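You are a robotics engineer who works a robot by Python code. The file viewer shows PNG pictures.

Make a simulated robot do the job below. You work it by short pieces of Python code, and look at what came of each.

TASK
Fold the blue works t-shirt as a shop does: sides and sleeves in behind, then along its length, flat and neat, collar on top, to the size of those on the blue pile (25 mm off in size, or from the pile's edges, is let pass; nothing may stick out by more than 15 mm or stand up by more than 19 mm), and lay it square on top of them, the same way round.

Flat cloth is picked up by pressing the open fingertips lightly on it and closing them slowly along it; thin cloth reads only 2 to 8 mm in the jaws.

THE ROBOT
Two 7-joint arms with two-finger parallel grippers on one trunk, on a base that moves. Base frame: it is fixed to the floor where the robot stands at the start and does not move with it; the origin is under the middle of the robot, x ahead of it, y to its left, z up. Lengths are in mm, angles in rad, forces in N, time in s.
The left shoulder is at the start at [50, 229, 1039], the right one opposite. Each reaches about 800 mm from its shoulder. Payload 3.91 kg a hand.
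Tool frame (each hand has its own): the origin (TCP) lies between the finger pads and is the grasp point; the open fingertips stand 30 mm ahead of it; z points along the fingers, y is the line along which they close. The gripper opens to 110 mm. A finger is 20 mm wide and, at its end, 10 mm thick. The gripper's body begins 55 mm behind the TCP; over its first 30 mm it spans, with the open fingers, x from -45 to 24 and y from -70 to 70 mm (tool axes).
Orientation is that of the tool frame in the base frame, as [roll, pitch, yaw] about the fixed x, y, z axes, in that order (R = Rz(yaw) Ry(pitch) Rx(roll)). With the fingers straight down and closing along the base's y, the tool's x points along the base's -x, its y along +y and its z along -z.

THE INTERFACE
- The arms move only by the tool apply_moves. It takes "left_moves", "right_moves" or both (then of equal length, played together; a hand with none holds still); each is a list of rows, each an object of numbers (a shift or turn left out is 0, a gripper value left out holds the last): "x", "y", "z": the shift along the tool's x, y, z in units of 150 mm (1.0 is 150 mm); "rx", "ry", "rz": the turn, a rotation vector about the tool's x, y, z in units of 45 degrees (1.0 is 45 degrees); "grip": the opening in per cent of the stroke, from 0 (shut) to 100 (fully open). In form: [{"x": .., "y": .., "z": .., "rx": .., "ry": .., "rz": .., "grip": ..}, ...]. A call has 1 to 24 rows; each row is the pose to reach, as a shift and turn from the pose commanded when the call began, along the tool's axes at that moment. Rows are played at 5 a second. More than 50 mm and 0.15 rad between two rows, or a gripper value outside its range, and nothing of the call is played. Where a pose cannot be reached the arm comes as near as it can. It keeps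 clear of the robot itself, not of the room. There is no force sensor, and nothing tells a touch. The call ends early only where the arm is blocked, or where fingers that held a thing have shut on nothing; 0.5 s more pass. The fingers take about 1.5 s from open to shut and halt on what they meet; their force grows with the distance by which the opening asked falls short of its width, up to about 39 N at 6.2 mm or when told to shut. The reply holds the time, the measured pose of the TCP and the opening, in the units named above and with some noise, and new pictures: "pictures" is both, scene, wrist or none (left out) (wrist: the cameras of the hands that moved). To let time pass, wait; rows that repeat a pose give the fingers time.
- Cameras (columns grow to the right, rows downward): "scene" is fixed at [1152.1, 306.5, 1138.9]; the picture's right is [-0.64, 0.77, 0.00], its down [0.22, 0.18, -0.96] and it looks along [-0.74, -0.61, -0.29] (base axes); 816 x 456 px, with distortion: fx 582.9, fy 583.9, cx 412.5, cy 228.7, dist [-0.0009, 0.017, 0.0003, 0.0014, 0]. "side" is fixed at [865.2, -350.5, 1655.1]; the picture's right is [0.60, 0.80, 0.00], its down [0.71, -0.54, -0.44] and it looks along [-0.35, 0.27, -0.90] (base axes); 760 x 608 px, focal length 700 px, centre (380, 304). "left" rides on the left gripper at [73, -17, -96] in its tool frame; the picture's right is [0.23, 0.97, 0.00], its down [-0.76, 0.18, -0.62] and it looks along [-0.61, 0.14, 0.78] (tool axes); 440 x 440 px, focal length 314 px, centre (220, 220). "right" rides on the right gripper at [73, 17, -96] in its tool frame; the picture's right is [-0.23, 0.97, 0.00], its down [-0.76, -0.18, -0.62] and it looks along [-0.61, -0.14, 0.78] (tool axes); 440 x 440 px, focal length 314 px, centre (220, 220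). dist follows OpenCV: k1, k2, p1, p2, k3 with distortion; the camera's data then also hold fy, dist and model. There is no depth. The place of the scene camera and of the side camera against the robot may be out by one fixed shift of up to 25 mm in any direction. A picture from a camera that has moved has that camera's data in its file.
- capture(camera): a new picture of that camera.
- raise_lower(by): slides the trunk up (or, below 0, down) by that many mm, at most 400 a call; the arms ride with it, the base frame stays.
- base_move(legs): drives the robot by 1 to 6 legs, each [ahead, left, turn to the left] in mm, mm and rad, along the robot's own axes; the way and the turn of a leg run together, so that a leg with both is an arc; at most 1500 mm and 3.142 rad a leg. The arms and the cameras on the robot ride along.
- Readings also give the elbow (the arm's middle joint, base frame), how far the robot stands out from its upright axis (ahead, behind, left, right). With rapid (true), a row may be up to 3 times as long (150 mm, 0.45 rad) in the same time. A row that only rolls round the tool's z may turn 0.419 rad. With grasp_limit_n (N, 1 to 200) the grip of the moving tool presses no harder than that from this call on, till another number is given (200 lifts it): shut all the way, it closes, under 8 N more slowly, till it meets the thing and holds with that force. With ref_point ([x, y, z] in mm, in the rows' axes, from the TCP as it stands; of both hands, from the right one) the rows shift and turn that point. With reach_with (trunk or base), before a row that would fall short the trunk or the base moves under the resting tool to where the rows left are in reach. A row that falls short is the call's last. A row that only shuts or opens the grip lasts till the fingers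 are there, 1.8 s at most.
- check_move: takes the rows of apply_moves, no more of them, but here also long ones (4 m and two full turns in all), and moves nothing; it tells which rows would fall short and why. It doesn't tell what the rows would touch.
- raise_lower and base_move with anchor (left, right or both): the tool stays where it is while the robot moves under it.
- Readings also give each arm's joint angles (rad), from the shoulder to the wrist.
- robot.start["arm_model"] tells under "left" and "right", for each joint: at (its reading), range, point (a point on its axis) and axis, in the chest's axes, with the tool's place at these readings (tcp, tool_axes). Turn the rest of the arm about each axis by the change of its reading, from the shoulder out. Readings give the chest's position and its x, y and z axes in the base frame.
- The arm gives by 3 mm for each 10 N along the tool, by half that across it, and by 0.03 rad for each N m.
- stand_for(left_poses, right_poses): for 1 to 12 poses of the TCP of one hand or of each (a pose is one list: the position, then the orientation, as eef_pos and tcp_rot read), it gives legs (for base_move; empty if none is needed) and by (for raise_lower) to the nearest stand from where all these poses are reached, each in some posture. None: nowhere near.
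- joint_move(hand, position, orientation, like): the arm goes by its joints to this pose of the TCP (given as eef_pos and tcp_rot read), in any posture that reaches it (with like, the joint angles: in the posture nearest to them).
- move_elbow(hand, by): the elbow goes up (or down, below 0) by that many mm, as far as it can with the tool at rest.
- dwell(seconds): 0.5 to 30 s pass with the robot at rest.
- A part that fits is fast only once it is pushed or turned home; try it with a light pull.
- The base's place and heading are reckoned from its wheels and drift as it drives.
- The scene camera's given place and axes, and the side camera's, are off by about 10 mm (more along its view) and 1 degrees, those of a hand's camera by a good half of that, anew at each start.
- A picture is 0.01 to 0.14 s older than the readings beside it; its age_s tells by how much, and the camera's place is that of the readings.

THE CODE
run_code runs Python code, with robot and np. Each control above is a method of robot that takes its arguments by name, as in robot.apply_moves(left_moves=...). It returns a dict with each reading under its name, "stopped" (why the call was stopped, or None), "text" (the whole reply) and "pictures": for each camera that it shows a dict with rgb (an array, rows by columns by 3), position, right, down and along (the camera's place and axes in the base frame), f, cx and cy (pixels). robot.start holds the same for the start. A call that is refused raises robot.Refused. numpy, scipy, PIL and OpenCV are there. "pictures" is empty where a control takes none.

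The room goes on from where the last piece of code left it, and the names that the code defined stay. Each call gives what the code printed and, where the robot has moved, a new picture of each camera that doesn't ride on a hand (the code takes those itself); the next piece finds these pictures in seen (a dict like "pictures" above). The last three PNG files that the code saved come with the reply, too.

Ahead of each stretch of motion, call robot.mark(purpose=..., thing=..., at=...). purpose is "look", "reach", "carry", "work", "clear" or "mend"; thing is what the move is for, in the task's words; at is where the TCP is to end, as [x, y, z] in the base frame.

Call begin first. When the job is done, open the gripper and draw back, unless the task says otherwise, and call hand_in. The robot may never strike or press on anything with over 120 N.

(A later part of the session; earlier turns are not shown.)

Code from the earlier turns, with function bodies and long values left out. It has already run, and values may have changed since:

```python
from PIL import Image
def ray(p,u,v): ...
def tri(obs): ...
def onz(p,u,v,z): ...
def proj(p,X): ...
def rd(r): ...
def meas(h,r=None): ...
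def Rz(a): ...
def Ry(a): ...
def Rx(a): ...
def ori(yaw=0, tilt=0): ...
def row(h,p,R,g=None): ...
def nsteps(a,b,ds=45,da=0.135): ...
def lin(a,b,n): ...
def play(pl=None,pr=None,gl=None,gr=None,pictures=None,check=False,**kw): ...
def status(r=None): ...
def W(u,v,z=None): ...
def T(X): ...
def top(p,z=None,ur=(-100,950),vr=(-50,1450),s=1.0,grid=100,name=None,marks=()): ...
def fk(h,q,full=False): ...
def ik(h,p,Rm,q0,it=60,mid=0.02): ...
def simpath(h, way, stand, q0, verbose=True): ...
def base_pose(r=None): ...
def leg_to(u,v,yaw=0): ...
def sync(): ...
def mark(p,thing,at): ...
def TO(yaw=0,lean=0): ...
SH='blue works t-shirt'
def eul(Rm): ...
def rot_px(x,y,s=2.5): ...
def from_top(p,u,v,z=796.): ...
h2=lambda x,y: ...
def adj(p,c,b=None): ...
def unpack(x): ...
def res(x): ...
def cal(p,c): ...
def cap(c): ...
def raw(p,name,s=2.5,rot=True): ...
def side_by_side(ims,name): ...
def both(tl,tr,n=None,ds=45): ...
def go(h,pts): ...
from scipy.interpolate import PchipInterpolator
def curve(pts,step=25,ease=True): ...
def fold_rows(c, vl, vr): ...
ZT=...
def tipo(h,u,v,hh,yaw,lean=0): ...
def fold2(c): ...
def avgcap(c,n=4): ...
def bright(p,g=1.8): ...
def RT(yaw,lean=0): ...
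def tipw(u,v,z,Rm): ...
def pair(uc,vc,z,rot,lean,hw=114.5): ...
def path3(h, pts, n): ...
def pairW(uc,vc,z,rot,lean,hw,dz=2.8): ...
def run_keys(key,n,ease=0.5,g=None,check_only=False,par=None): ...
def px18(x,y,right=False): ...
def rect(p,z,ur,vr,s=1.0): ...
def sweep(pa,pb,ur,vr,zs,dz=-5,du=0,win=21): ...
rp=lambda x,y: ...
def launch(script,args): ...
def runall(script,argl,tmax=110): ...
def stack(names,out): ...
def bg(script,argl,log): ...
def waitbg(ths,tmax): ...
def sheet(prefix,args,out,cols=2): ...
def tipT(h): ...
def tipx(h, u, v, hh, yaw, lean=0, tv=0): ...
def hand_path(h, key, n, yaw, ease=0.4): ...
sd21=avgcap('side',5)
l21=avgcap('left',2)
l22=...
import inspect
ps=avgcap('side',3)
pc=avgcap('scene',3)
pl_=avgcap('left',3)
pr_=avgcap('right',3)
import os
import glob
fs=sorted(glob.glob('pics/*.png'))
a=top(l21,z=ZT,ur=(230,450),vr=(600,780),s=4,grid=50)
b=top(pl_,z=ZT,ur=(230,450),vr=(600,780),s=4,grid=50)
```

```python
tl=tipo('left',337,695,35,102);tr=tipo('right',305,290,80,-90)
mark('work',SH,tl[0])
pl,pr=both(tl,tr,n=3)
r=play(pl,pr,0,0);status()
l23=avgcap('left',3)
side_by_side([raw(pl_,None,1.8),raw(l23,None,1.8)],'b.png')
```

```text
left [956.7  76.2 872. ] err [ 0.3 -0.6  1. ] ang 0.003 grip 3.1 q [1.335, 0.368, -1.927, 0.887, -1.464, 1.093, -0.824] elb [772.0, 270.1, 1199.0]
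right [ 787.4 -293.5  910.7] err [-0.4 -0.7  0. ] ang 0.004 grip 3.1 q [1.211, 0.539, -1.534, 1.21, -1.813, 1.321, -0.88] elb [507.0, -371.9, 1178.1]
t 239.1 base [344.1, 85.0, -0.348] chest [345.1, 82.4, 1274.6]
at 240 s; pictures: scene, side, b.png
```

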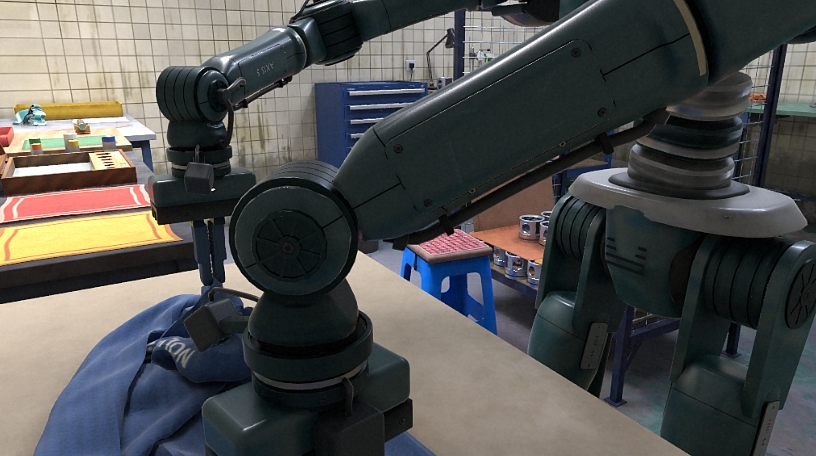

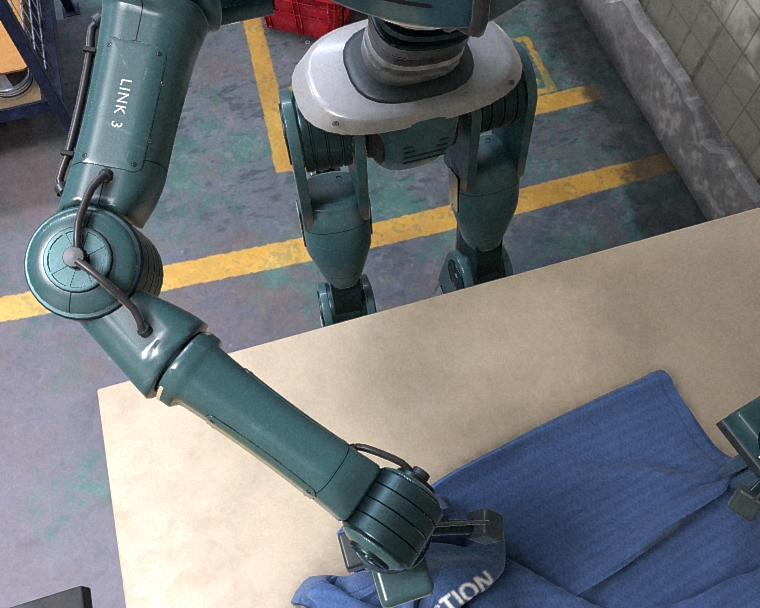

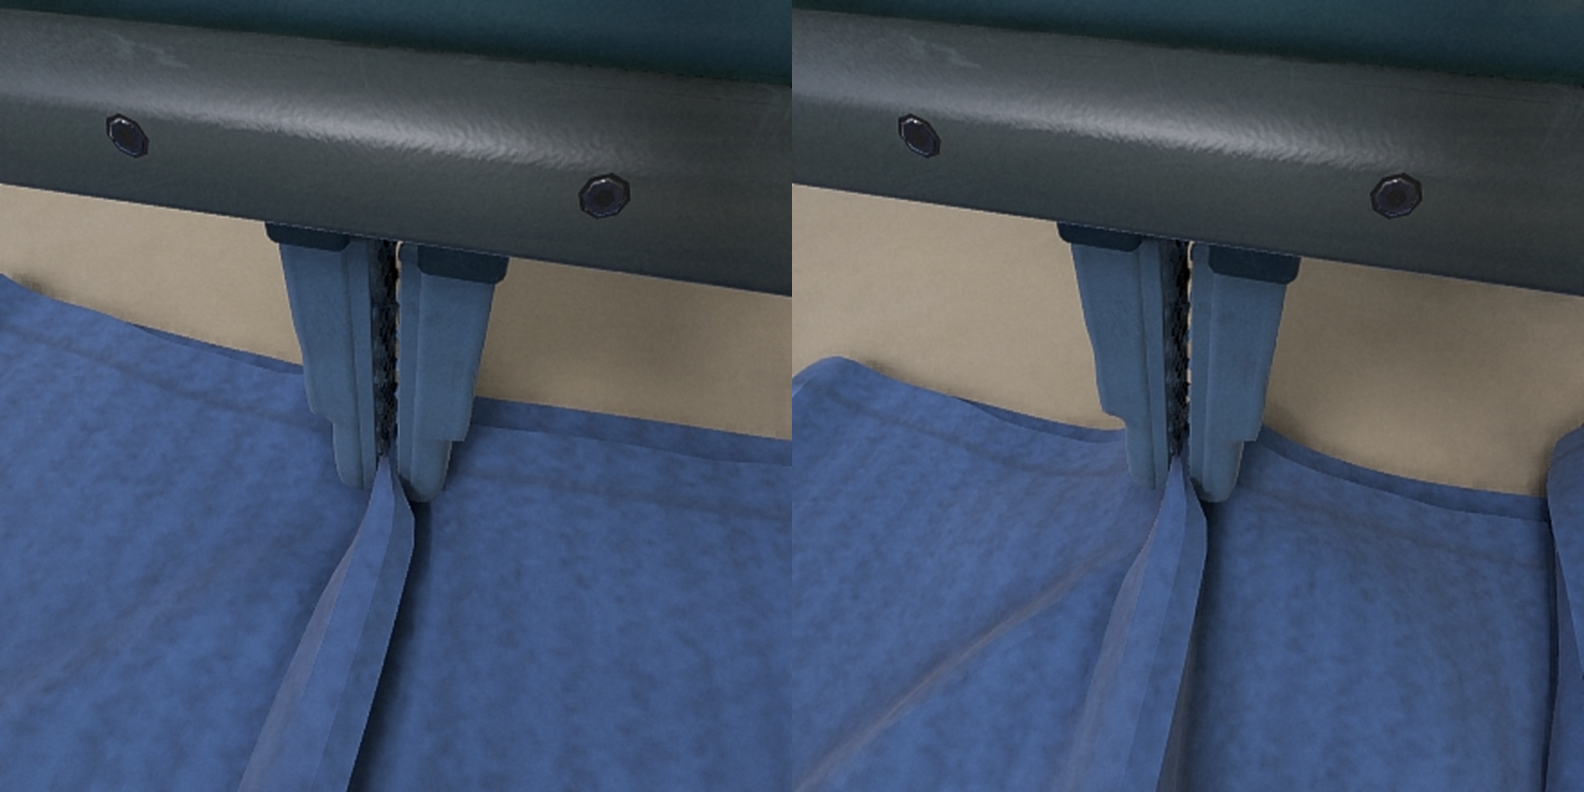

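```python
def hand_path2(h,key,n,ease=0.4,par=None):
    # key: u,v,h,yaw,lean,tv
    key=np.array(key,float);d=np.r_[0,np.cumsum(np.linalg.norm(np.diff(key[:,:3],axis=0),axis=1)+1e-6)] if par is None else np.array(par,float)
    t=np.arange(1,n+1)/n;t=(1-ease)*t+ease*(1-np.cos(np.pi*t))/2
    return [tipx(h,*k) for k in PchipInterpolator(d,key)(t*d[-1])]
par=[0,1,2,3,4]
pl=hand_path2('left',[(337,695,35,102,0,0),(338,712,150,98,8,0),(345,745,270,93,20,0),(365,768,390,90,35,0),(400,775,505,90,48,0)],22,par=par)
pr=hand_path2('right',[(305,290,80,-90,0,0),(315,262,180,-90,8,0),(335,200,285,-90,20,0),(362,148,395,-90,35,0),(400,132,505,-90,48,0)],22,par=par)
c=play(pl,pr,0,0,check=True);print(c)
if 'fall short' not in c:
    mark('work',SH,pl[-1][0])
    r=play(pl,pr,0,0);status()
    l24=avgcap('left',2);r24=avgcap('right',2)
    side_by_side([raw(l24,None,1.8),raw(r24,None,1.8)],'b.png')
```

```text
every row is in reach
left [1021.2  136.2 1332.4] err [-0.8 -1.9  1.3] ang 0.007 grip 3.1 q [2.129, 0.862, -1.791, 1.539, -1.754, 1.134, -0.833] elb [722.0, 425.1, 1387.0]
right [ 803.1 -463.3 1327. ] err [1.  2.8 1.2] ang 0.012 grip 3.1 q [1.735, 0.969, -1.227, 1.471, -1.911, 1.304, -1.098] elb [405.1, -444.0, 1313.0]
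t 246.7 base [344.1, 85.0, -0.348] chest [345.2, 82.5, 1275.5]
at 247 s; pictures: scene, side, b.png
```

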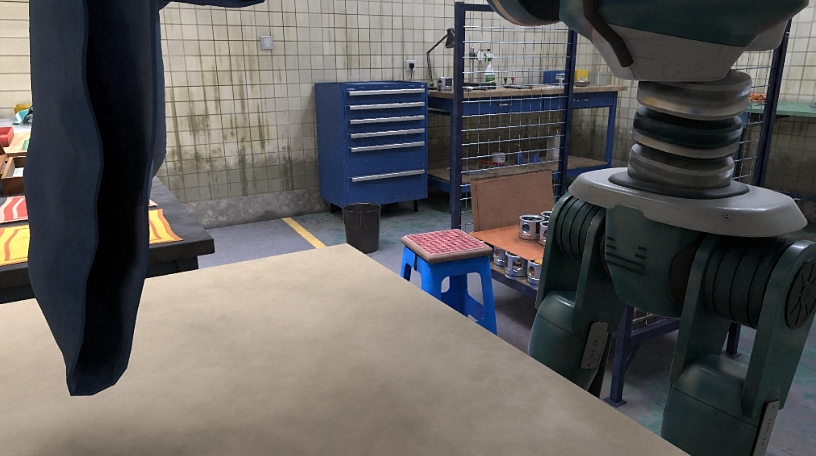

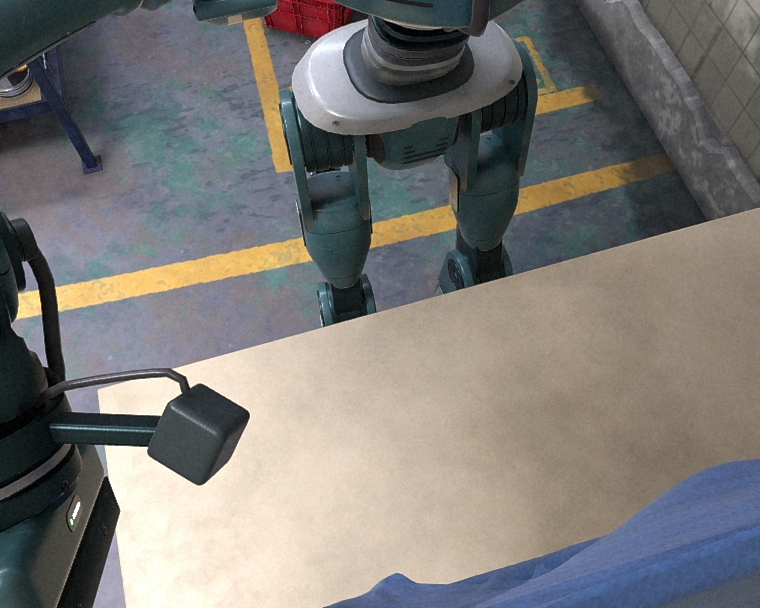

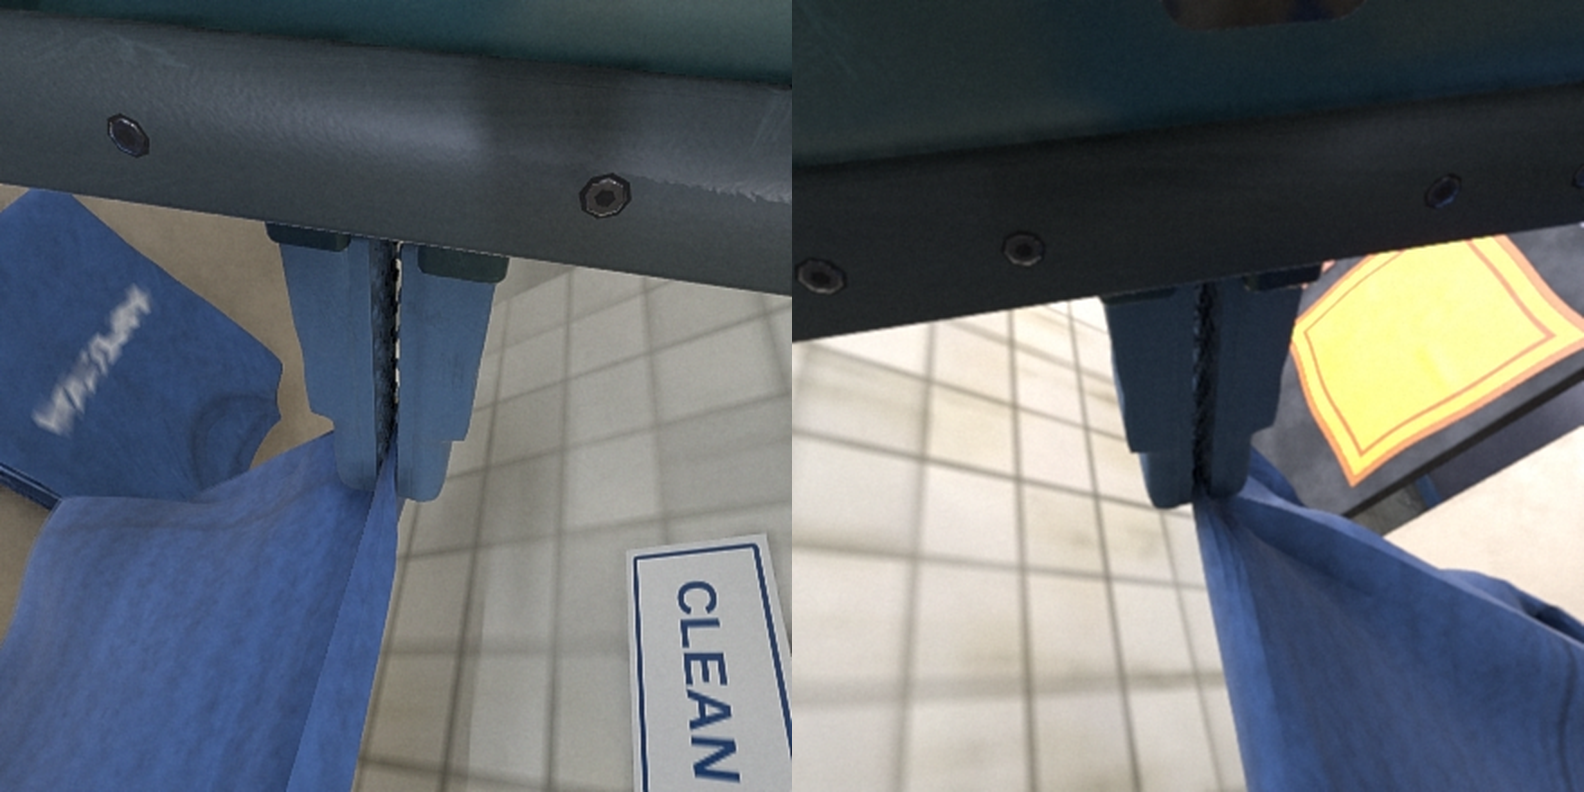

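```python
sc24=avgcap('scene',4);sd24=avgcap('side',3)
for X in [(400,280,843),(400,280,995),(400,790,983),(400,790,1135),(400,200,1020),(400,400,983)]:
    print(X,proj(sc24,W(*X)).round(0),proj(sd24,W(*X)).round(0))
I=Image.fromarray(np.clip((sc24['rgb'][:, :260]/255.)**0.6*255,0,255).astype('u1')).resize((260*3,456*3),Image.LANCZOS)
J=Image.fromarray(sd24['rgb'][420:608,280:760]).resize((960,376),Image.LANCZOS)
side_by_side([I,J],'a.png')
```

```text
(400, 280, 843) [[131. 323.]] [[402. 651.]]
(400, 280, 995) [[112. 194.]] [[407. 650.]]
(400, 790, 983) [[232. 490.]] [[917. 478.]]
(400, 790, 1135) [[188.  51.]] [[1055.  431.]]
(400, 200, 1020) [[104. 160.]] [[312. 682.]]
(400, 400, 983) [[125. 231.]] [[537. 606.]]
at 248 s; pictures: a.png
```

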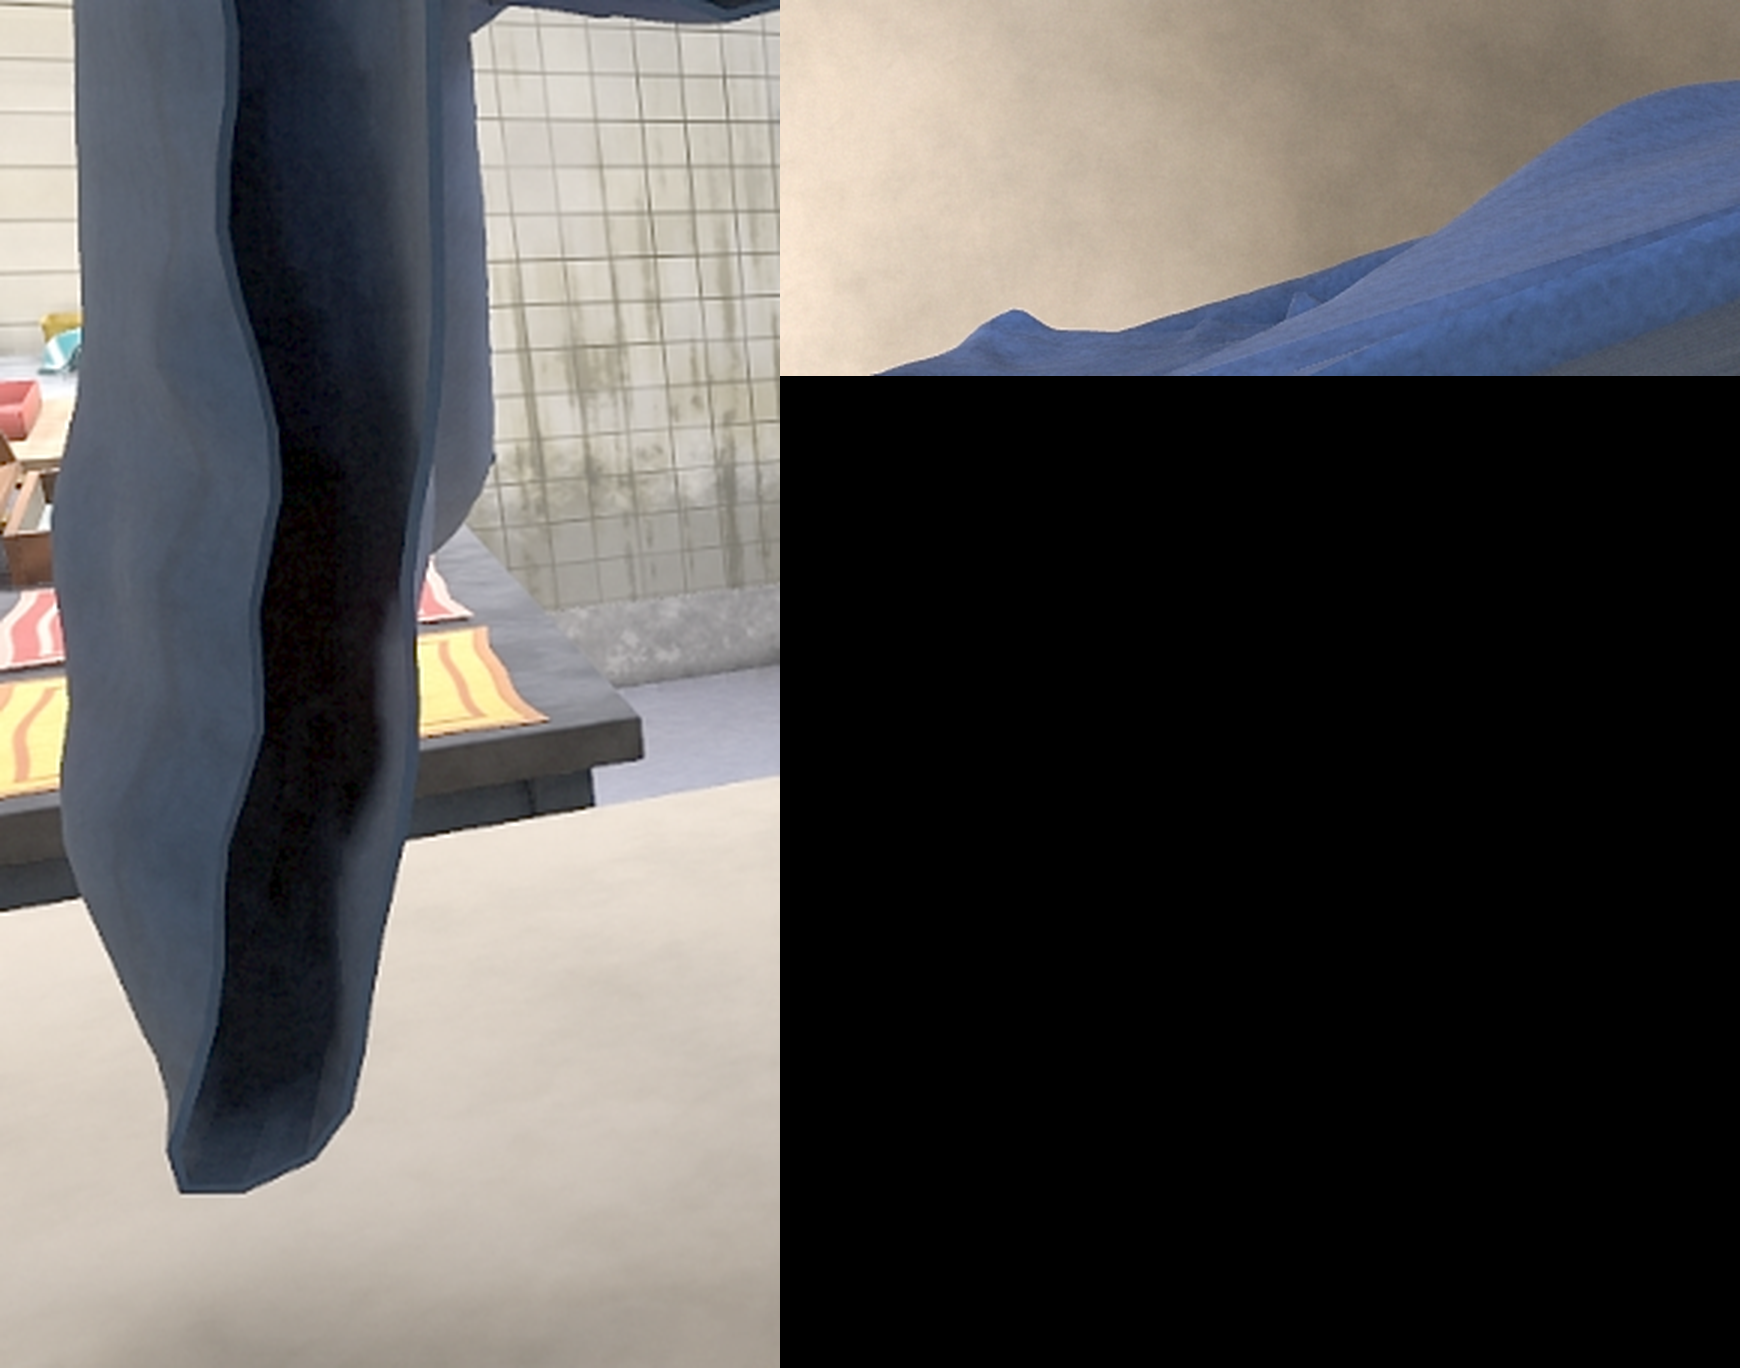

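```python
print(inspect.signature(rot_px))
def onu(p,x,y,u):
    o,d=ray(p,x,y);ot=T(o);dt=T(o+d)-ot;return ot+dt*(u-ot[0])/dt[0]
def rp(x,y,s=1.8): return (439-(x/s-0.5+0.5/s),439-(y/s-0.5+0.5/s))
for x,y in [(398,500),(395,560),(378,680),(357,790),(372,500),(335,630),(290,790)]:
    print('L',x,y,onu(l24,*rp(x,y),400).round(0))
for x,y in [(1192,510),(1205,600),(1225,700),(1247,790),(1290,790)]:
    print('R',x,y,onu(r24,*rp(x-792,y),400).round(0))
print(tipT('left'),tipT('right'),T(sd24['position']),T(sc24['position']))
def onv(p,x,y,v):
    o,d=ray(p,x,y);ot=T(o);dt=T(o+d)-ot;return ot+dt*(v-ot[1])/dt[1]
for v in (790,760,730): print(onv(sc24,75,397,v))
for z in (1300,1280,1260,1240): print(z,T(onz(sd24,760,520,z)),T(onz(sd24,520,597,z)))
```

```text
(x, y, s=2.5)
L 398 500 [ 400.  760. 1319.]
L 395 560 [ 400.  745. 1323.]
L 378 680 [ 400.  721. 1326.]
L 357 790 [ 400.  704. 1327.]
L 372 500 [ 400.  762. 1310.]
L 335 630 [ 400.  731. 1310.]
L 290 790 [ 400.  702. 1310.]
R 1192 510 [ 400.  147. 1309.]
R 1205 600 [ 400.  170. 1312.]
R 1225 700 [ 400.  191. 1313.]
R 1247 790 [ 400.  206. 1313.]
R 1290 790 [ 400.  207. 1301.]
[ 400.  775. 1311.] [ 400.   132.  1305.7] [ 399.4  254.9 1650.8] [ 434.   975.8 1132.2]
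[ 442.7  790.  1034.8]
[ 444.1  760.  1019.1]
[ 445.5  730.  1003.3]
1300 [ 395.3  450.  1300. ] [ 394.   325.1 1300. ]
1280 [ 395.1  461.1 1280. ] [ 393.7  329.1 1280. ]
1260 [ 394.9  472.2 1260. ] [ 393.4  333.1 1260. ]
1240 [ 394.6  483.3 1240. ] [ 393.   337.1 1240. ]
at 248 s; pictures: none, as the robot has not moved
```

```python
def pair2(key,n,ease=0.4,par=None,yl=90,yr=-90):
    # key: u,h,lean,vl,vr[,du]
    key=np.array(key,float);d=np.r_[0,np.cumsum(np.linalg.norm(np.diff(key[:,:2],axis=0),axis=1)+1e-6)] if par is None else np.array(par,float)
    t=np.arange(1,n+1)/n;t=(1-ease)*t+ease*(1-np.cos(np.pi*t))/2
    K=PchipInterpolator(d,key)(t*d[-1])
    if K.shape[1]==5: K=np.c_[K,np.zeros(len(K))]
    return [tipo('left',k[0]+k[5]/2,k[3],k[1]-2.6,yl,k[2]) for k in K],[tipo('right',k[0]-k[5]/2,k[4],k[1]+2.6,yr,k[2]) for k in K]
keys=[(400,505,48,775,132),(480,510,60,755,115),(545,495,67,742,103),(560,455,67,740,101),(520,408,62,740,101),(440,338,55,740,101),(340,247,45,740,101)]
pl,pr=pair2(keys,24,ease=0.3)
c=play(pl,pr,0,0,check=True);print(c)
keys2=[(340,247,45,740,101),(250,163,38,740,101),(170,88,32,740,101),(115,40,30,740,101),(85,19,30,740,101),(62,13,30,740,101)]
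pl2,pr2=pair2(keys2,16,ease=0.5)
print(play(pl[::3]+pl2,pr[::3]+pr2,0,0,check=True))
```

```text
every row is in reach
left hand would fall short: row 20, 21, 22, 23, 24 (row 20: joint 5 at its end (1 is at the shoulder); short by 24.0 mm and 0.017 rad; another posture of the arm reaches the last pose; with reach_with the robot looks for a place from which the rows are in reach)
at 248 s; pictures: scene, side
```

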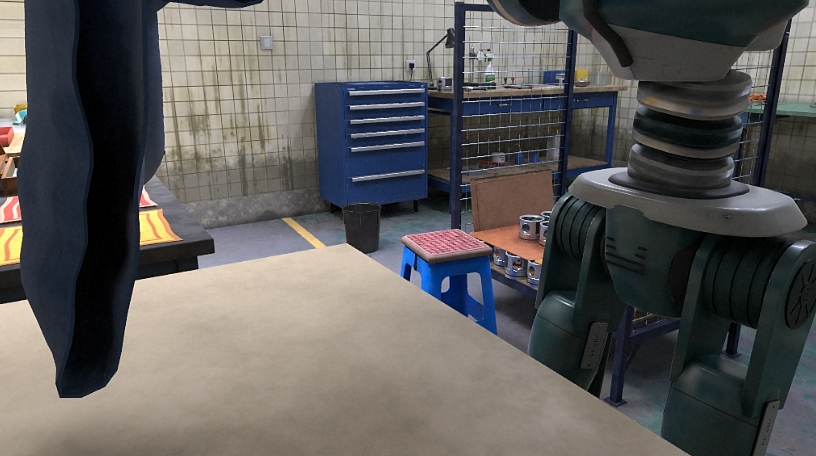

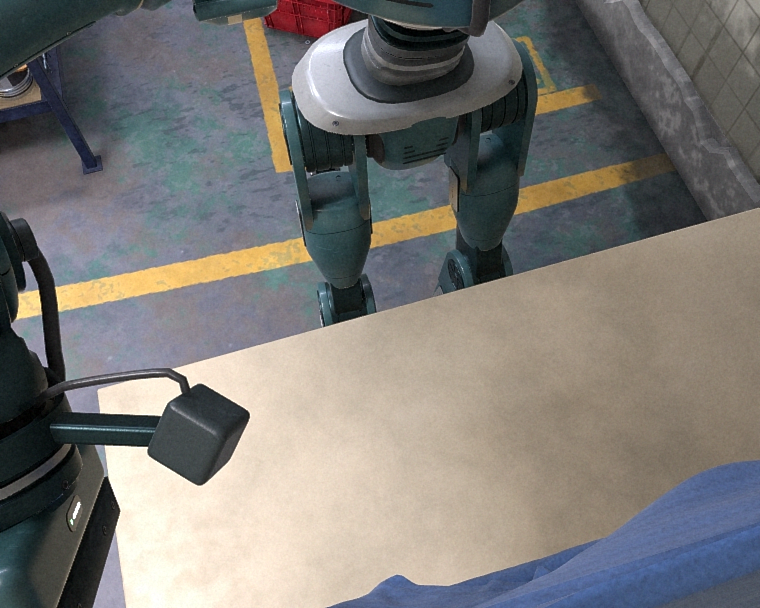

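```python
for le,vl in [(20,740),(12,740),(5,740),(20,770),(12,770)]:
    keys2=[(340,247,45,vl,vl-639),(250,163,33,vl,vl-639),(170,88,max(le,23),vl,vl-639),(115,40,le+3,vl,vl-639),(85,19,le+1,vl,vl-639),(62,11,le,vl,vl-639)]
    pl2,pr2=pair2(keys2,16,ease=0.5)
    print(le,vl,play(pl[2::3]+pl2,pr[2::3]+pr2,0,0,check=True))
```

```text
20 740 every row is in reach
12 740 every row is in reach
5 740 every row is in reach
20 770 every row is in reach
12 770 every row is in reach
at 248 s; pictures: scene, side
```

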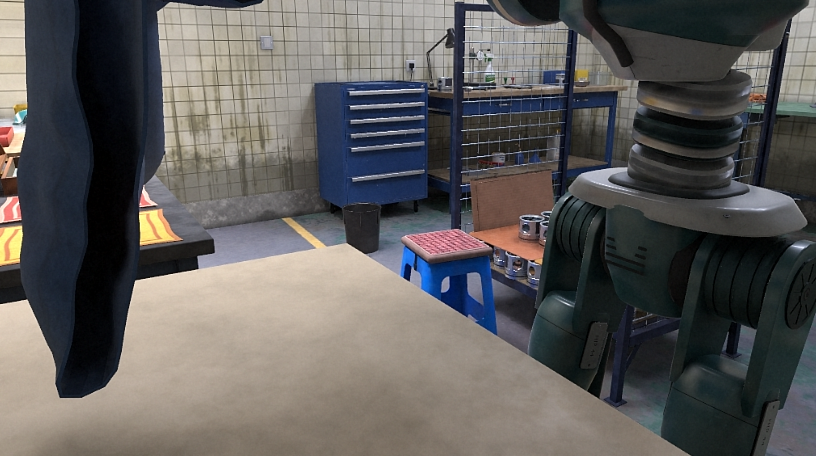

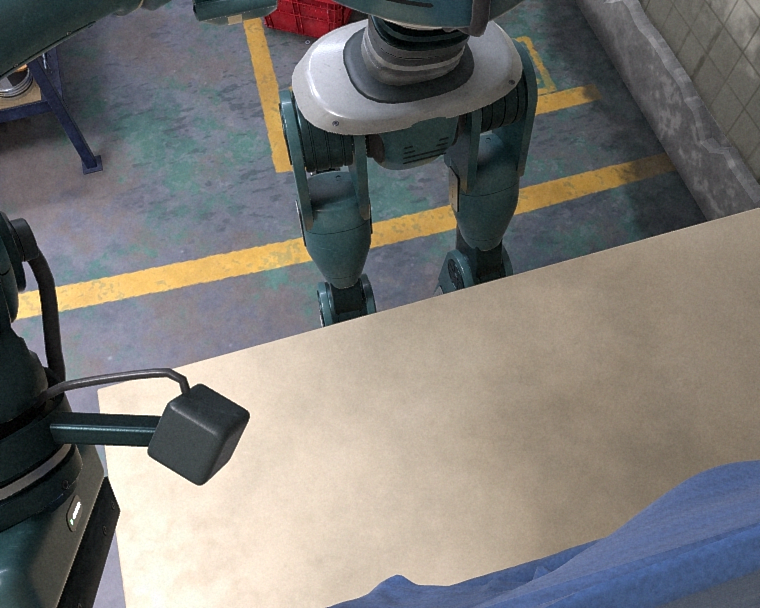

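```python
mark('work',SH,pl[-1][0])
r=play(pl,pr,0,0);status()
l25=avgcap('left',2);r25=avgcap('right',2)
side_by_side([raw(l25,None,1.8),raw(r25,None,1.8)],'b.png')
```

```text
left [ 954.8  123.6 1073.6] err [ 0.1 -1.7  2. ] ang 0.013 grip 3.1 q [1.709, 0.963, -1.967, 1.934, -2.412, 0.932, -0.223] elb [734.2, 443.0, 1293.0]
right [ 737.6 -473.9 1073.3] err [1.5 1.2 1.8] ang 0.01 grip 3.1 q [1.222, 1.267, -1.365, 1.791, -2.199, 0.808, -0.833] elb [312.9, -457.8, 1240.0]
t 252.8 base [344.1, 85.0, -0.348] chest [345.0, 82.5, 1274.5]
at 253 s; pictures: scene, side, b.png
```

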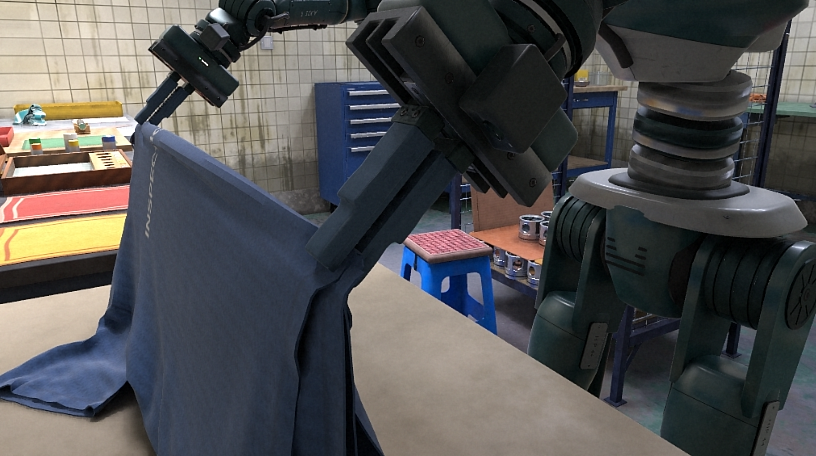

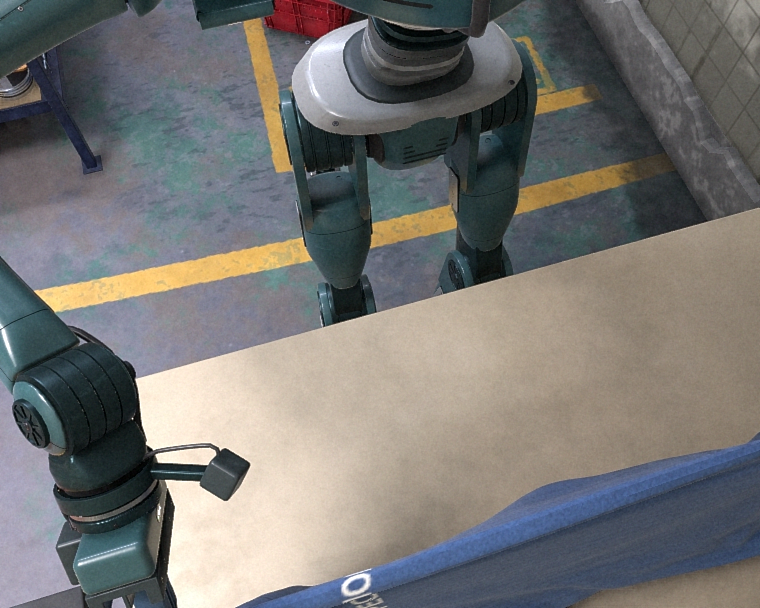

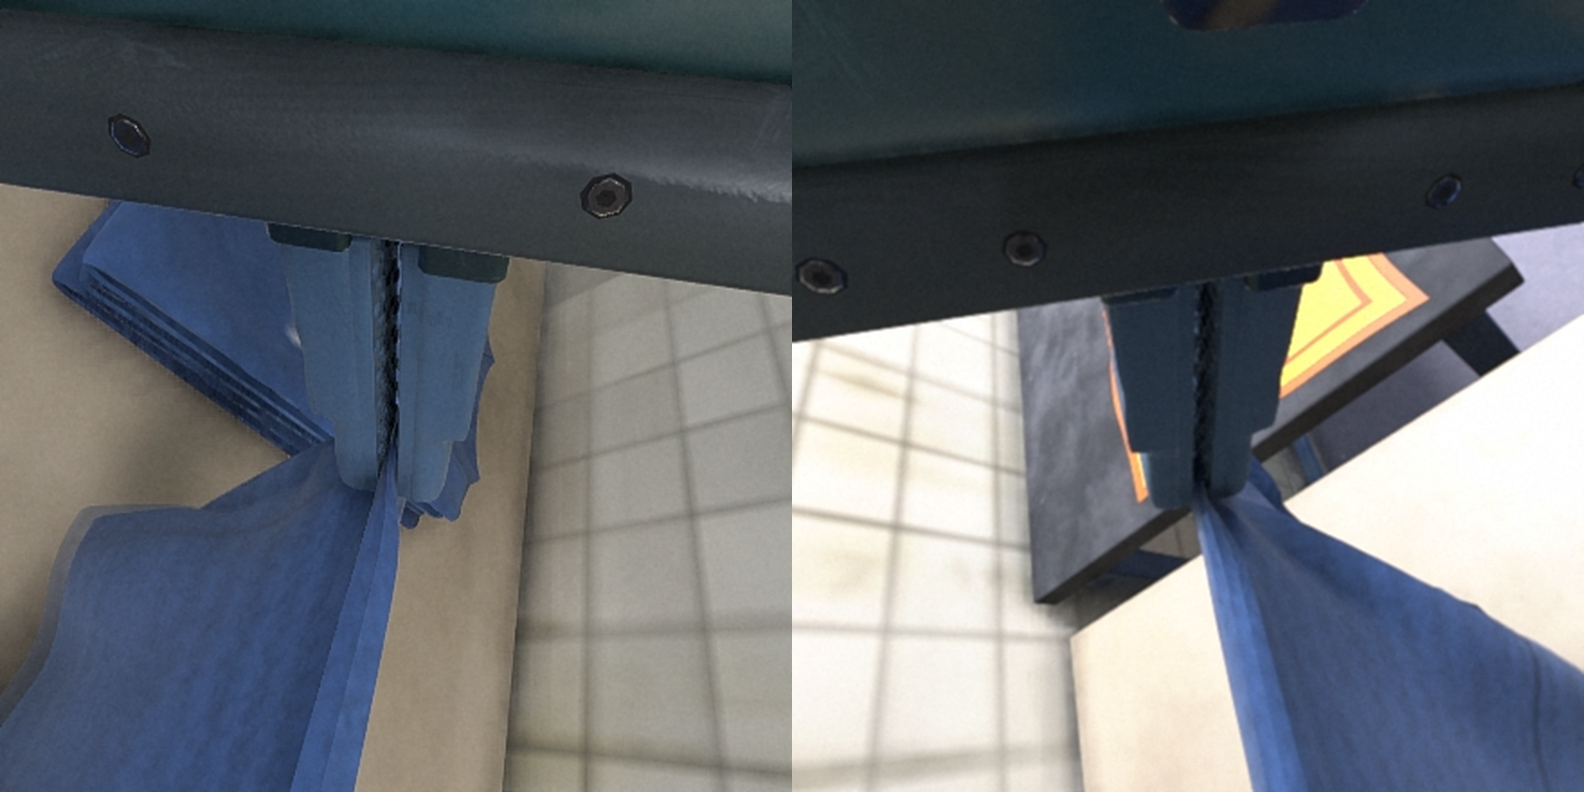

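```python
keys2=[(340,247,45,740,101),(250,163,34,740,101),(170,88,26,740,101),(115,40,23,740,101),(85,19,21,740,101),(62,12,20,740,101)]
pl2,pr2=pair2(keys2,17,ease=0.5)
c=play(pl2,pr2,0,0,check=True);print(c)
if 'fall short' not in c:
    mark('work',SH,pl2[-1][0])
    r=play(pl2,pr2,0,0);status()
    sd26=avgcap('side',3);sc26=avgcap('scene',3)
    side_by_side([top(sd26,z=ZT+3,ur=(-30,600),vr=(0,850),s=1.0),top(sc26,z=ZT+3,ur=(-30,600),vr=(0,850),s=1.0)],'a.png')
```

```text
every row is in reach
left [704.8 214.8 845. ] err [ 1.1 -1.9  1.4] ang 0.012 grip 3.1 q [1.004, 1.105, -2.021, 2.217, -2.869, 1.035, 0.059] elb [682.1, 489.1, 1184.0]
right [ 486.6 -382.5  844.9] err [1.4 1.3 1.4] ang 0.016 grip 3.1 q [0.684, 1.489, -1.649, 2.065, -2.705, 0.611, -0.361] elb [233.2, -447.9, 1239.0]
t 259.0 base [344.1, 85.0, -0.348] chest [345.0, 82.3, 1275.2]
at 259 s; pictures: scene, side, a.png
```

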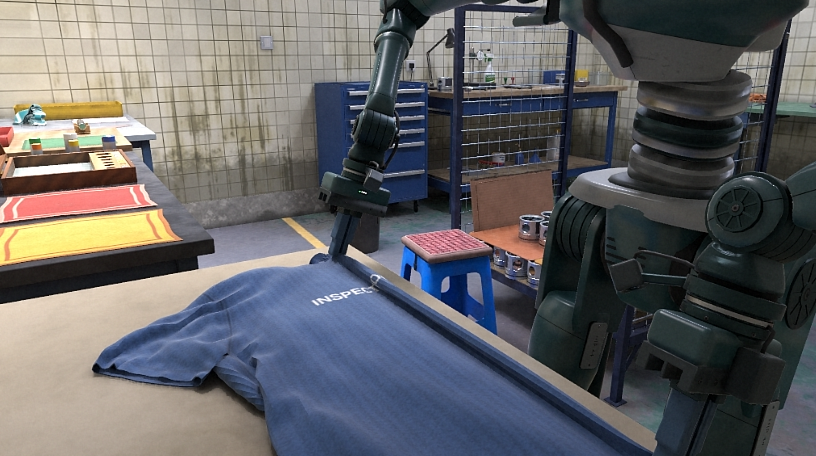

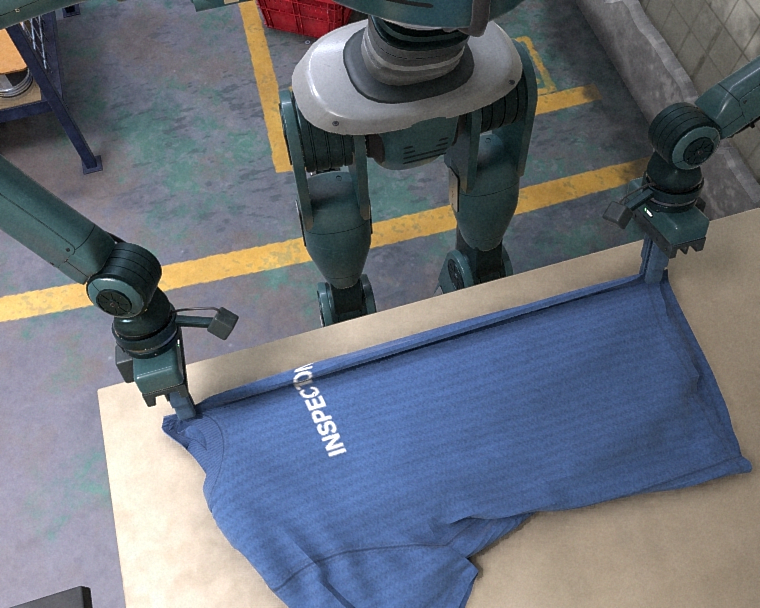

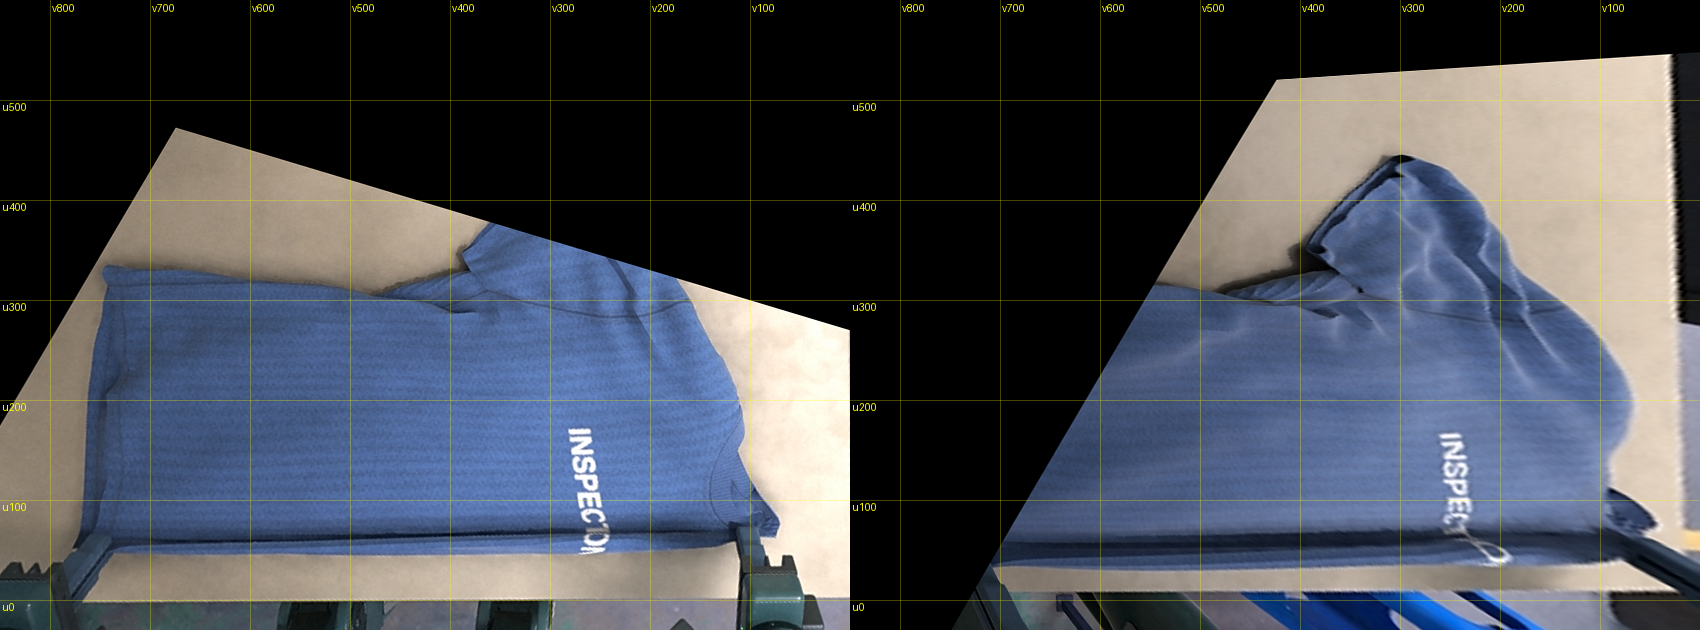

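```python
I=top(sd26,z=ZT+3,ur=(20,400),vr=(40,800),s=2.4,grid=50,name='a.png')
J=Image.fromarray(sc26['rgb'][220:456,60:680]).resize((1860,708),Image.LANCZOS);J.save('b.png')
l26=avgcap('left',2);r26=avgcap('right',2)
side_by_side([raw(l26,None,1.8),raw(r26,None,1.8)],'c.png')
```

```text
at 259 s; pictures: a.png, b.png, c.png
```

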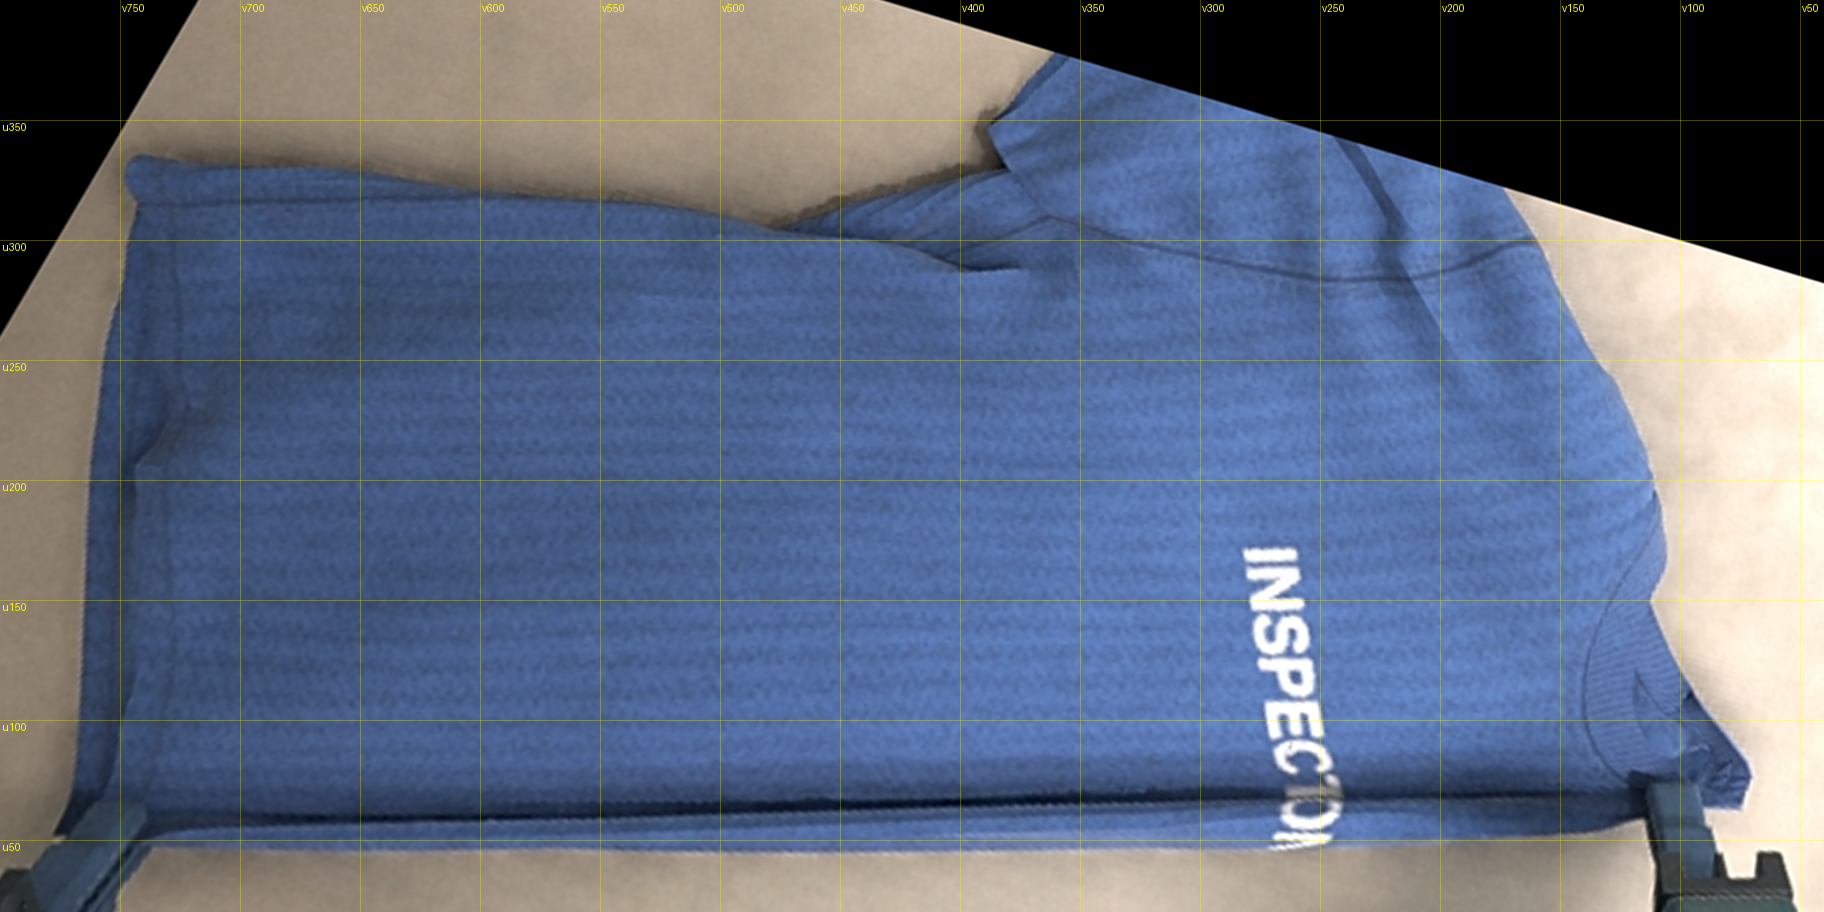

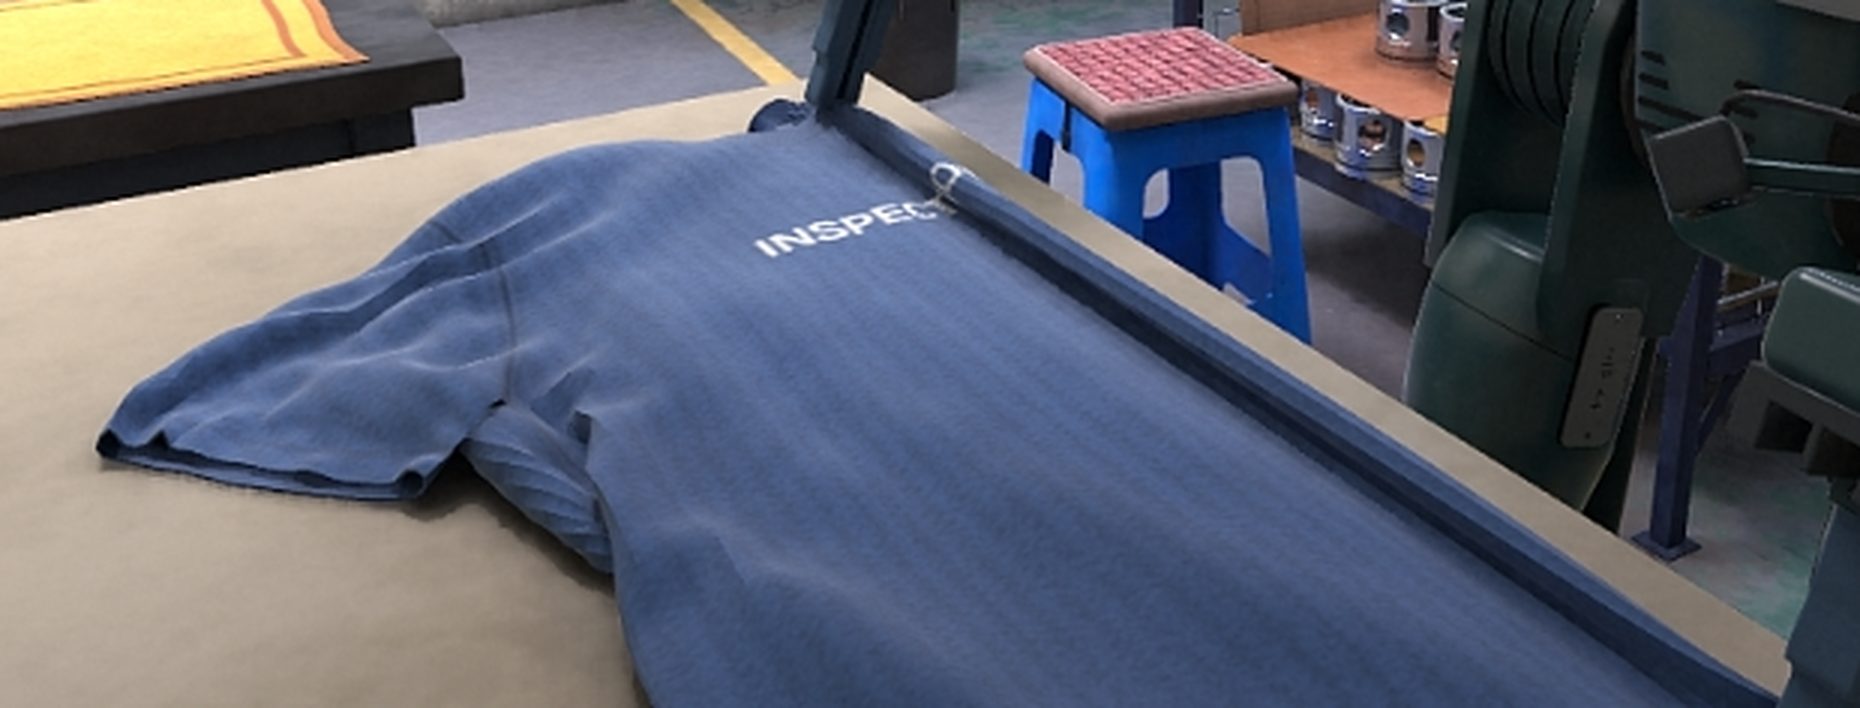

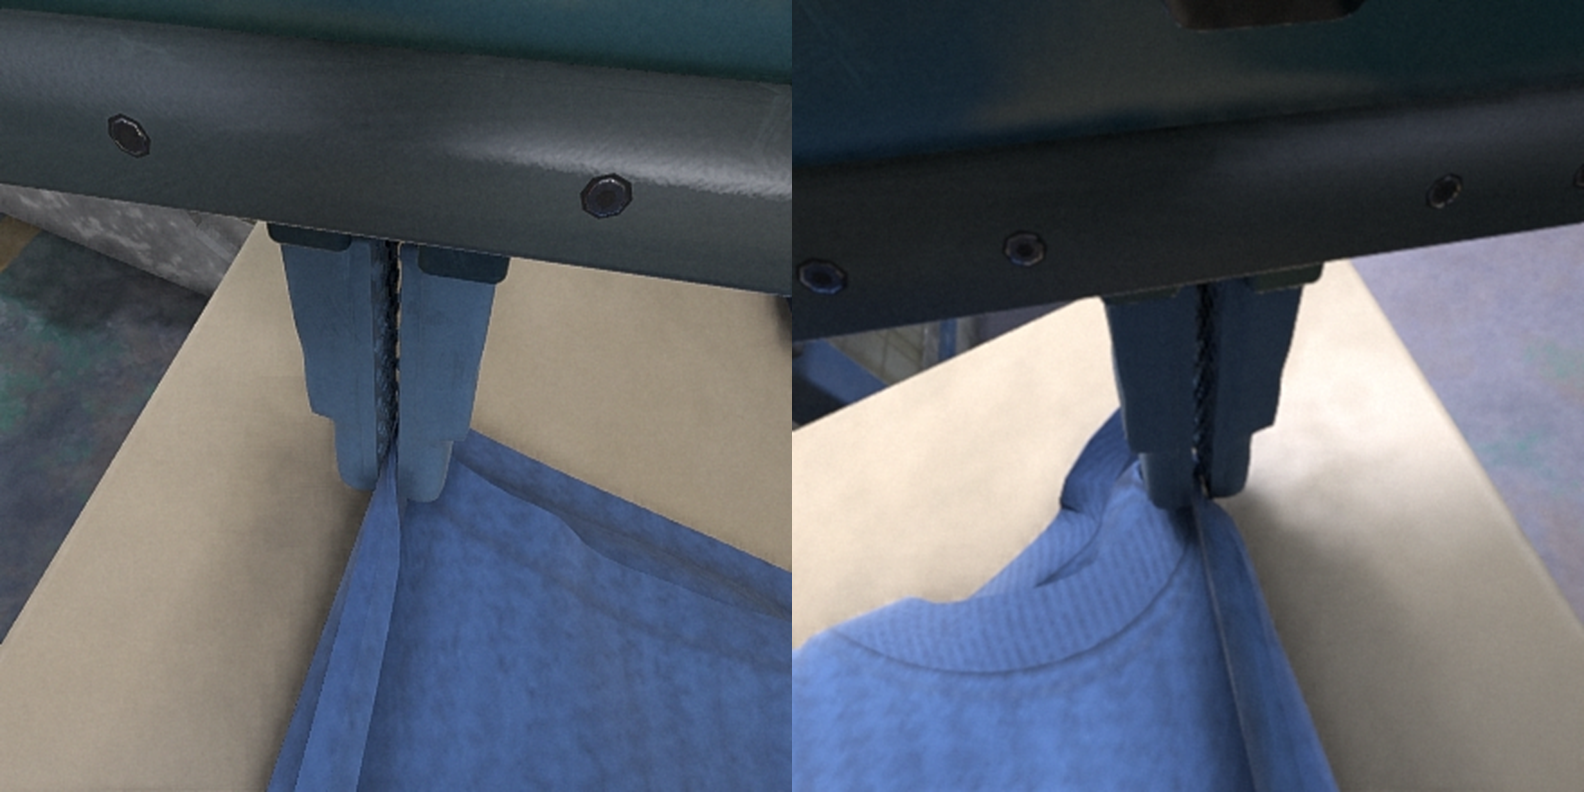

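```python
import json
def loadpic(n,c):
    j=json.load(open('pics/%03d_%s.json'%(n,c)));p={k:(np.array(v) if isinstance(v,list) else v) for k,v in j.items()};p['rgb']=np.array(Image.open('pics/%03d_%s.png'%(n,c)).convert('RGB'));return p
p0=loadpic(0,'side');print(p0.keys())
p0=cal(p0,'side');q0=cal(loadpic(0,'scene'),'scene')
side_by_side([top(p0,z=ZT+3,ur=(-30,700),vr=(0,850),s=1.1,grid=50),top(q0,z=ZT+3,ur=(-30,700),vr=(0,850),s=1.1,grid=50)],'a.png')
```

```text
dict_keys(['position', 'right', 'down', 'along', 'f', 'cx', 'cy', 'age_s', 'rgb'])
at 259 s; pictures: a.png
```

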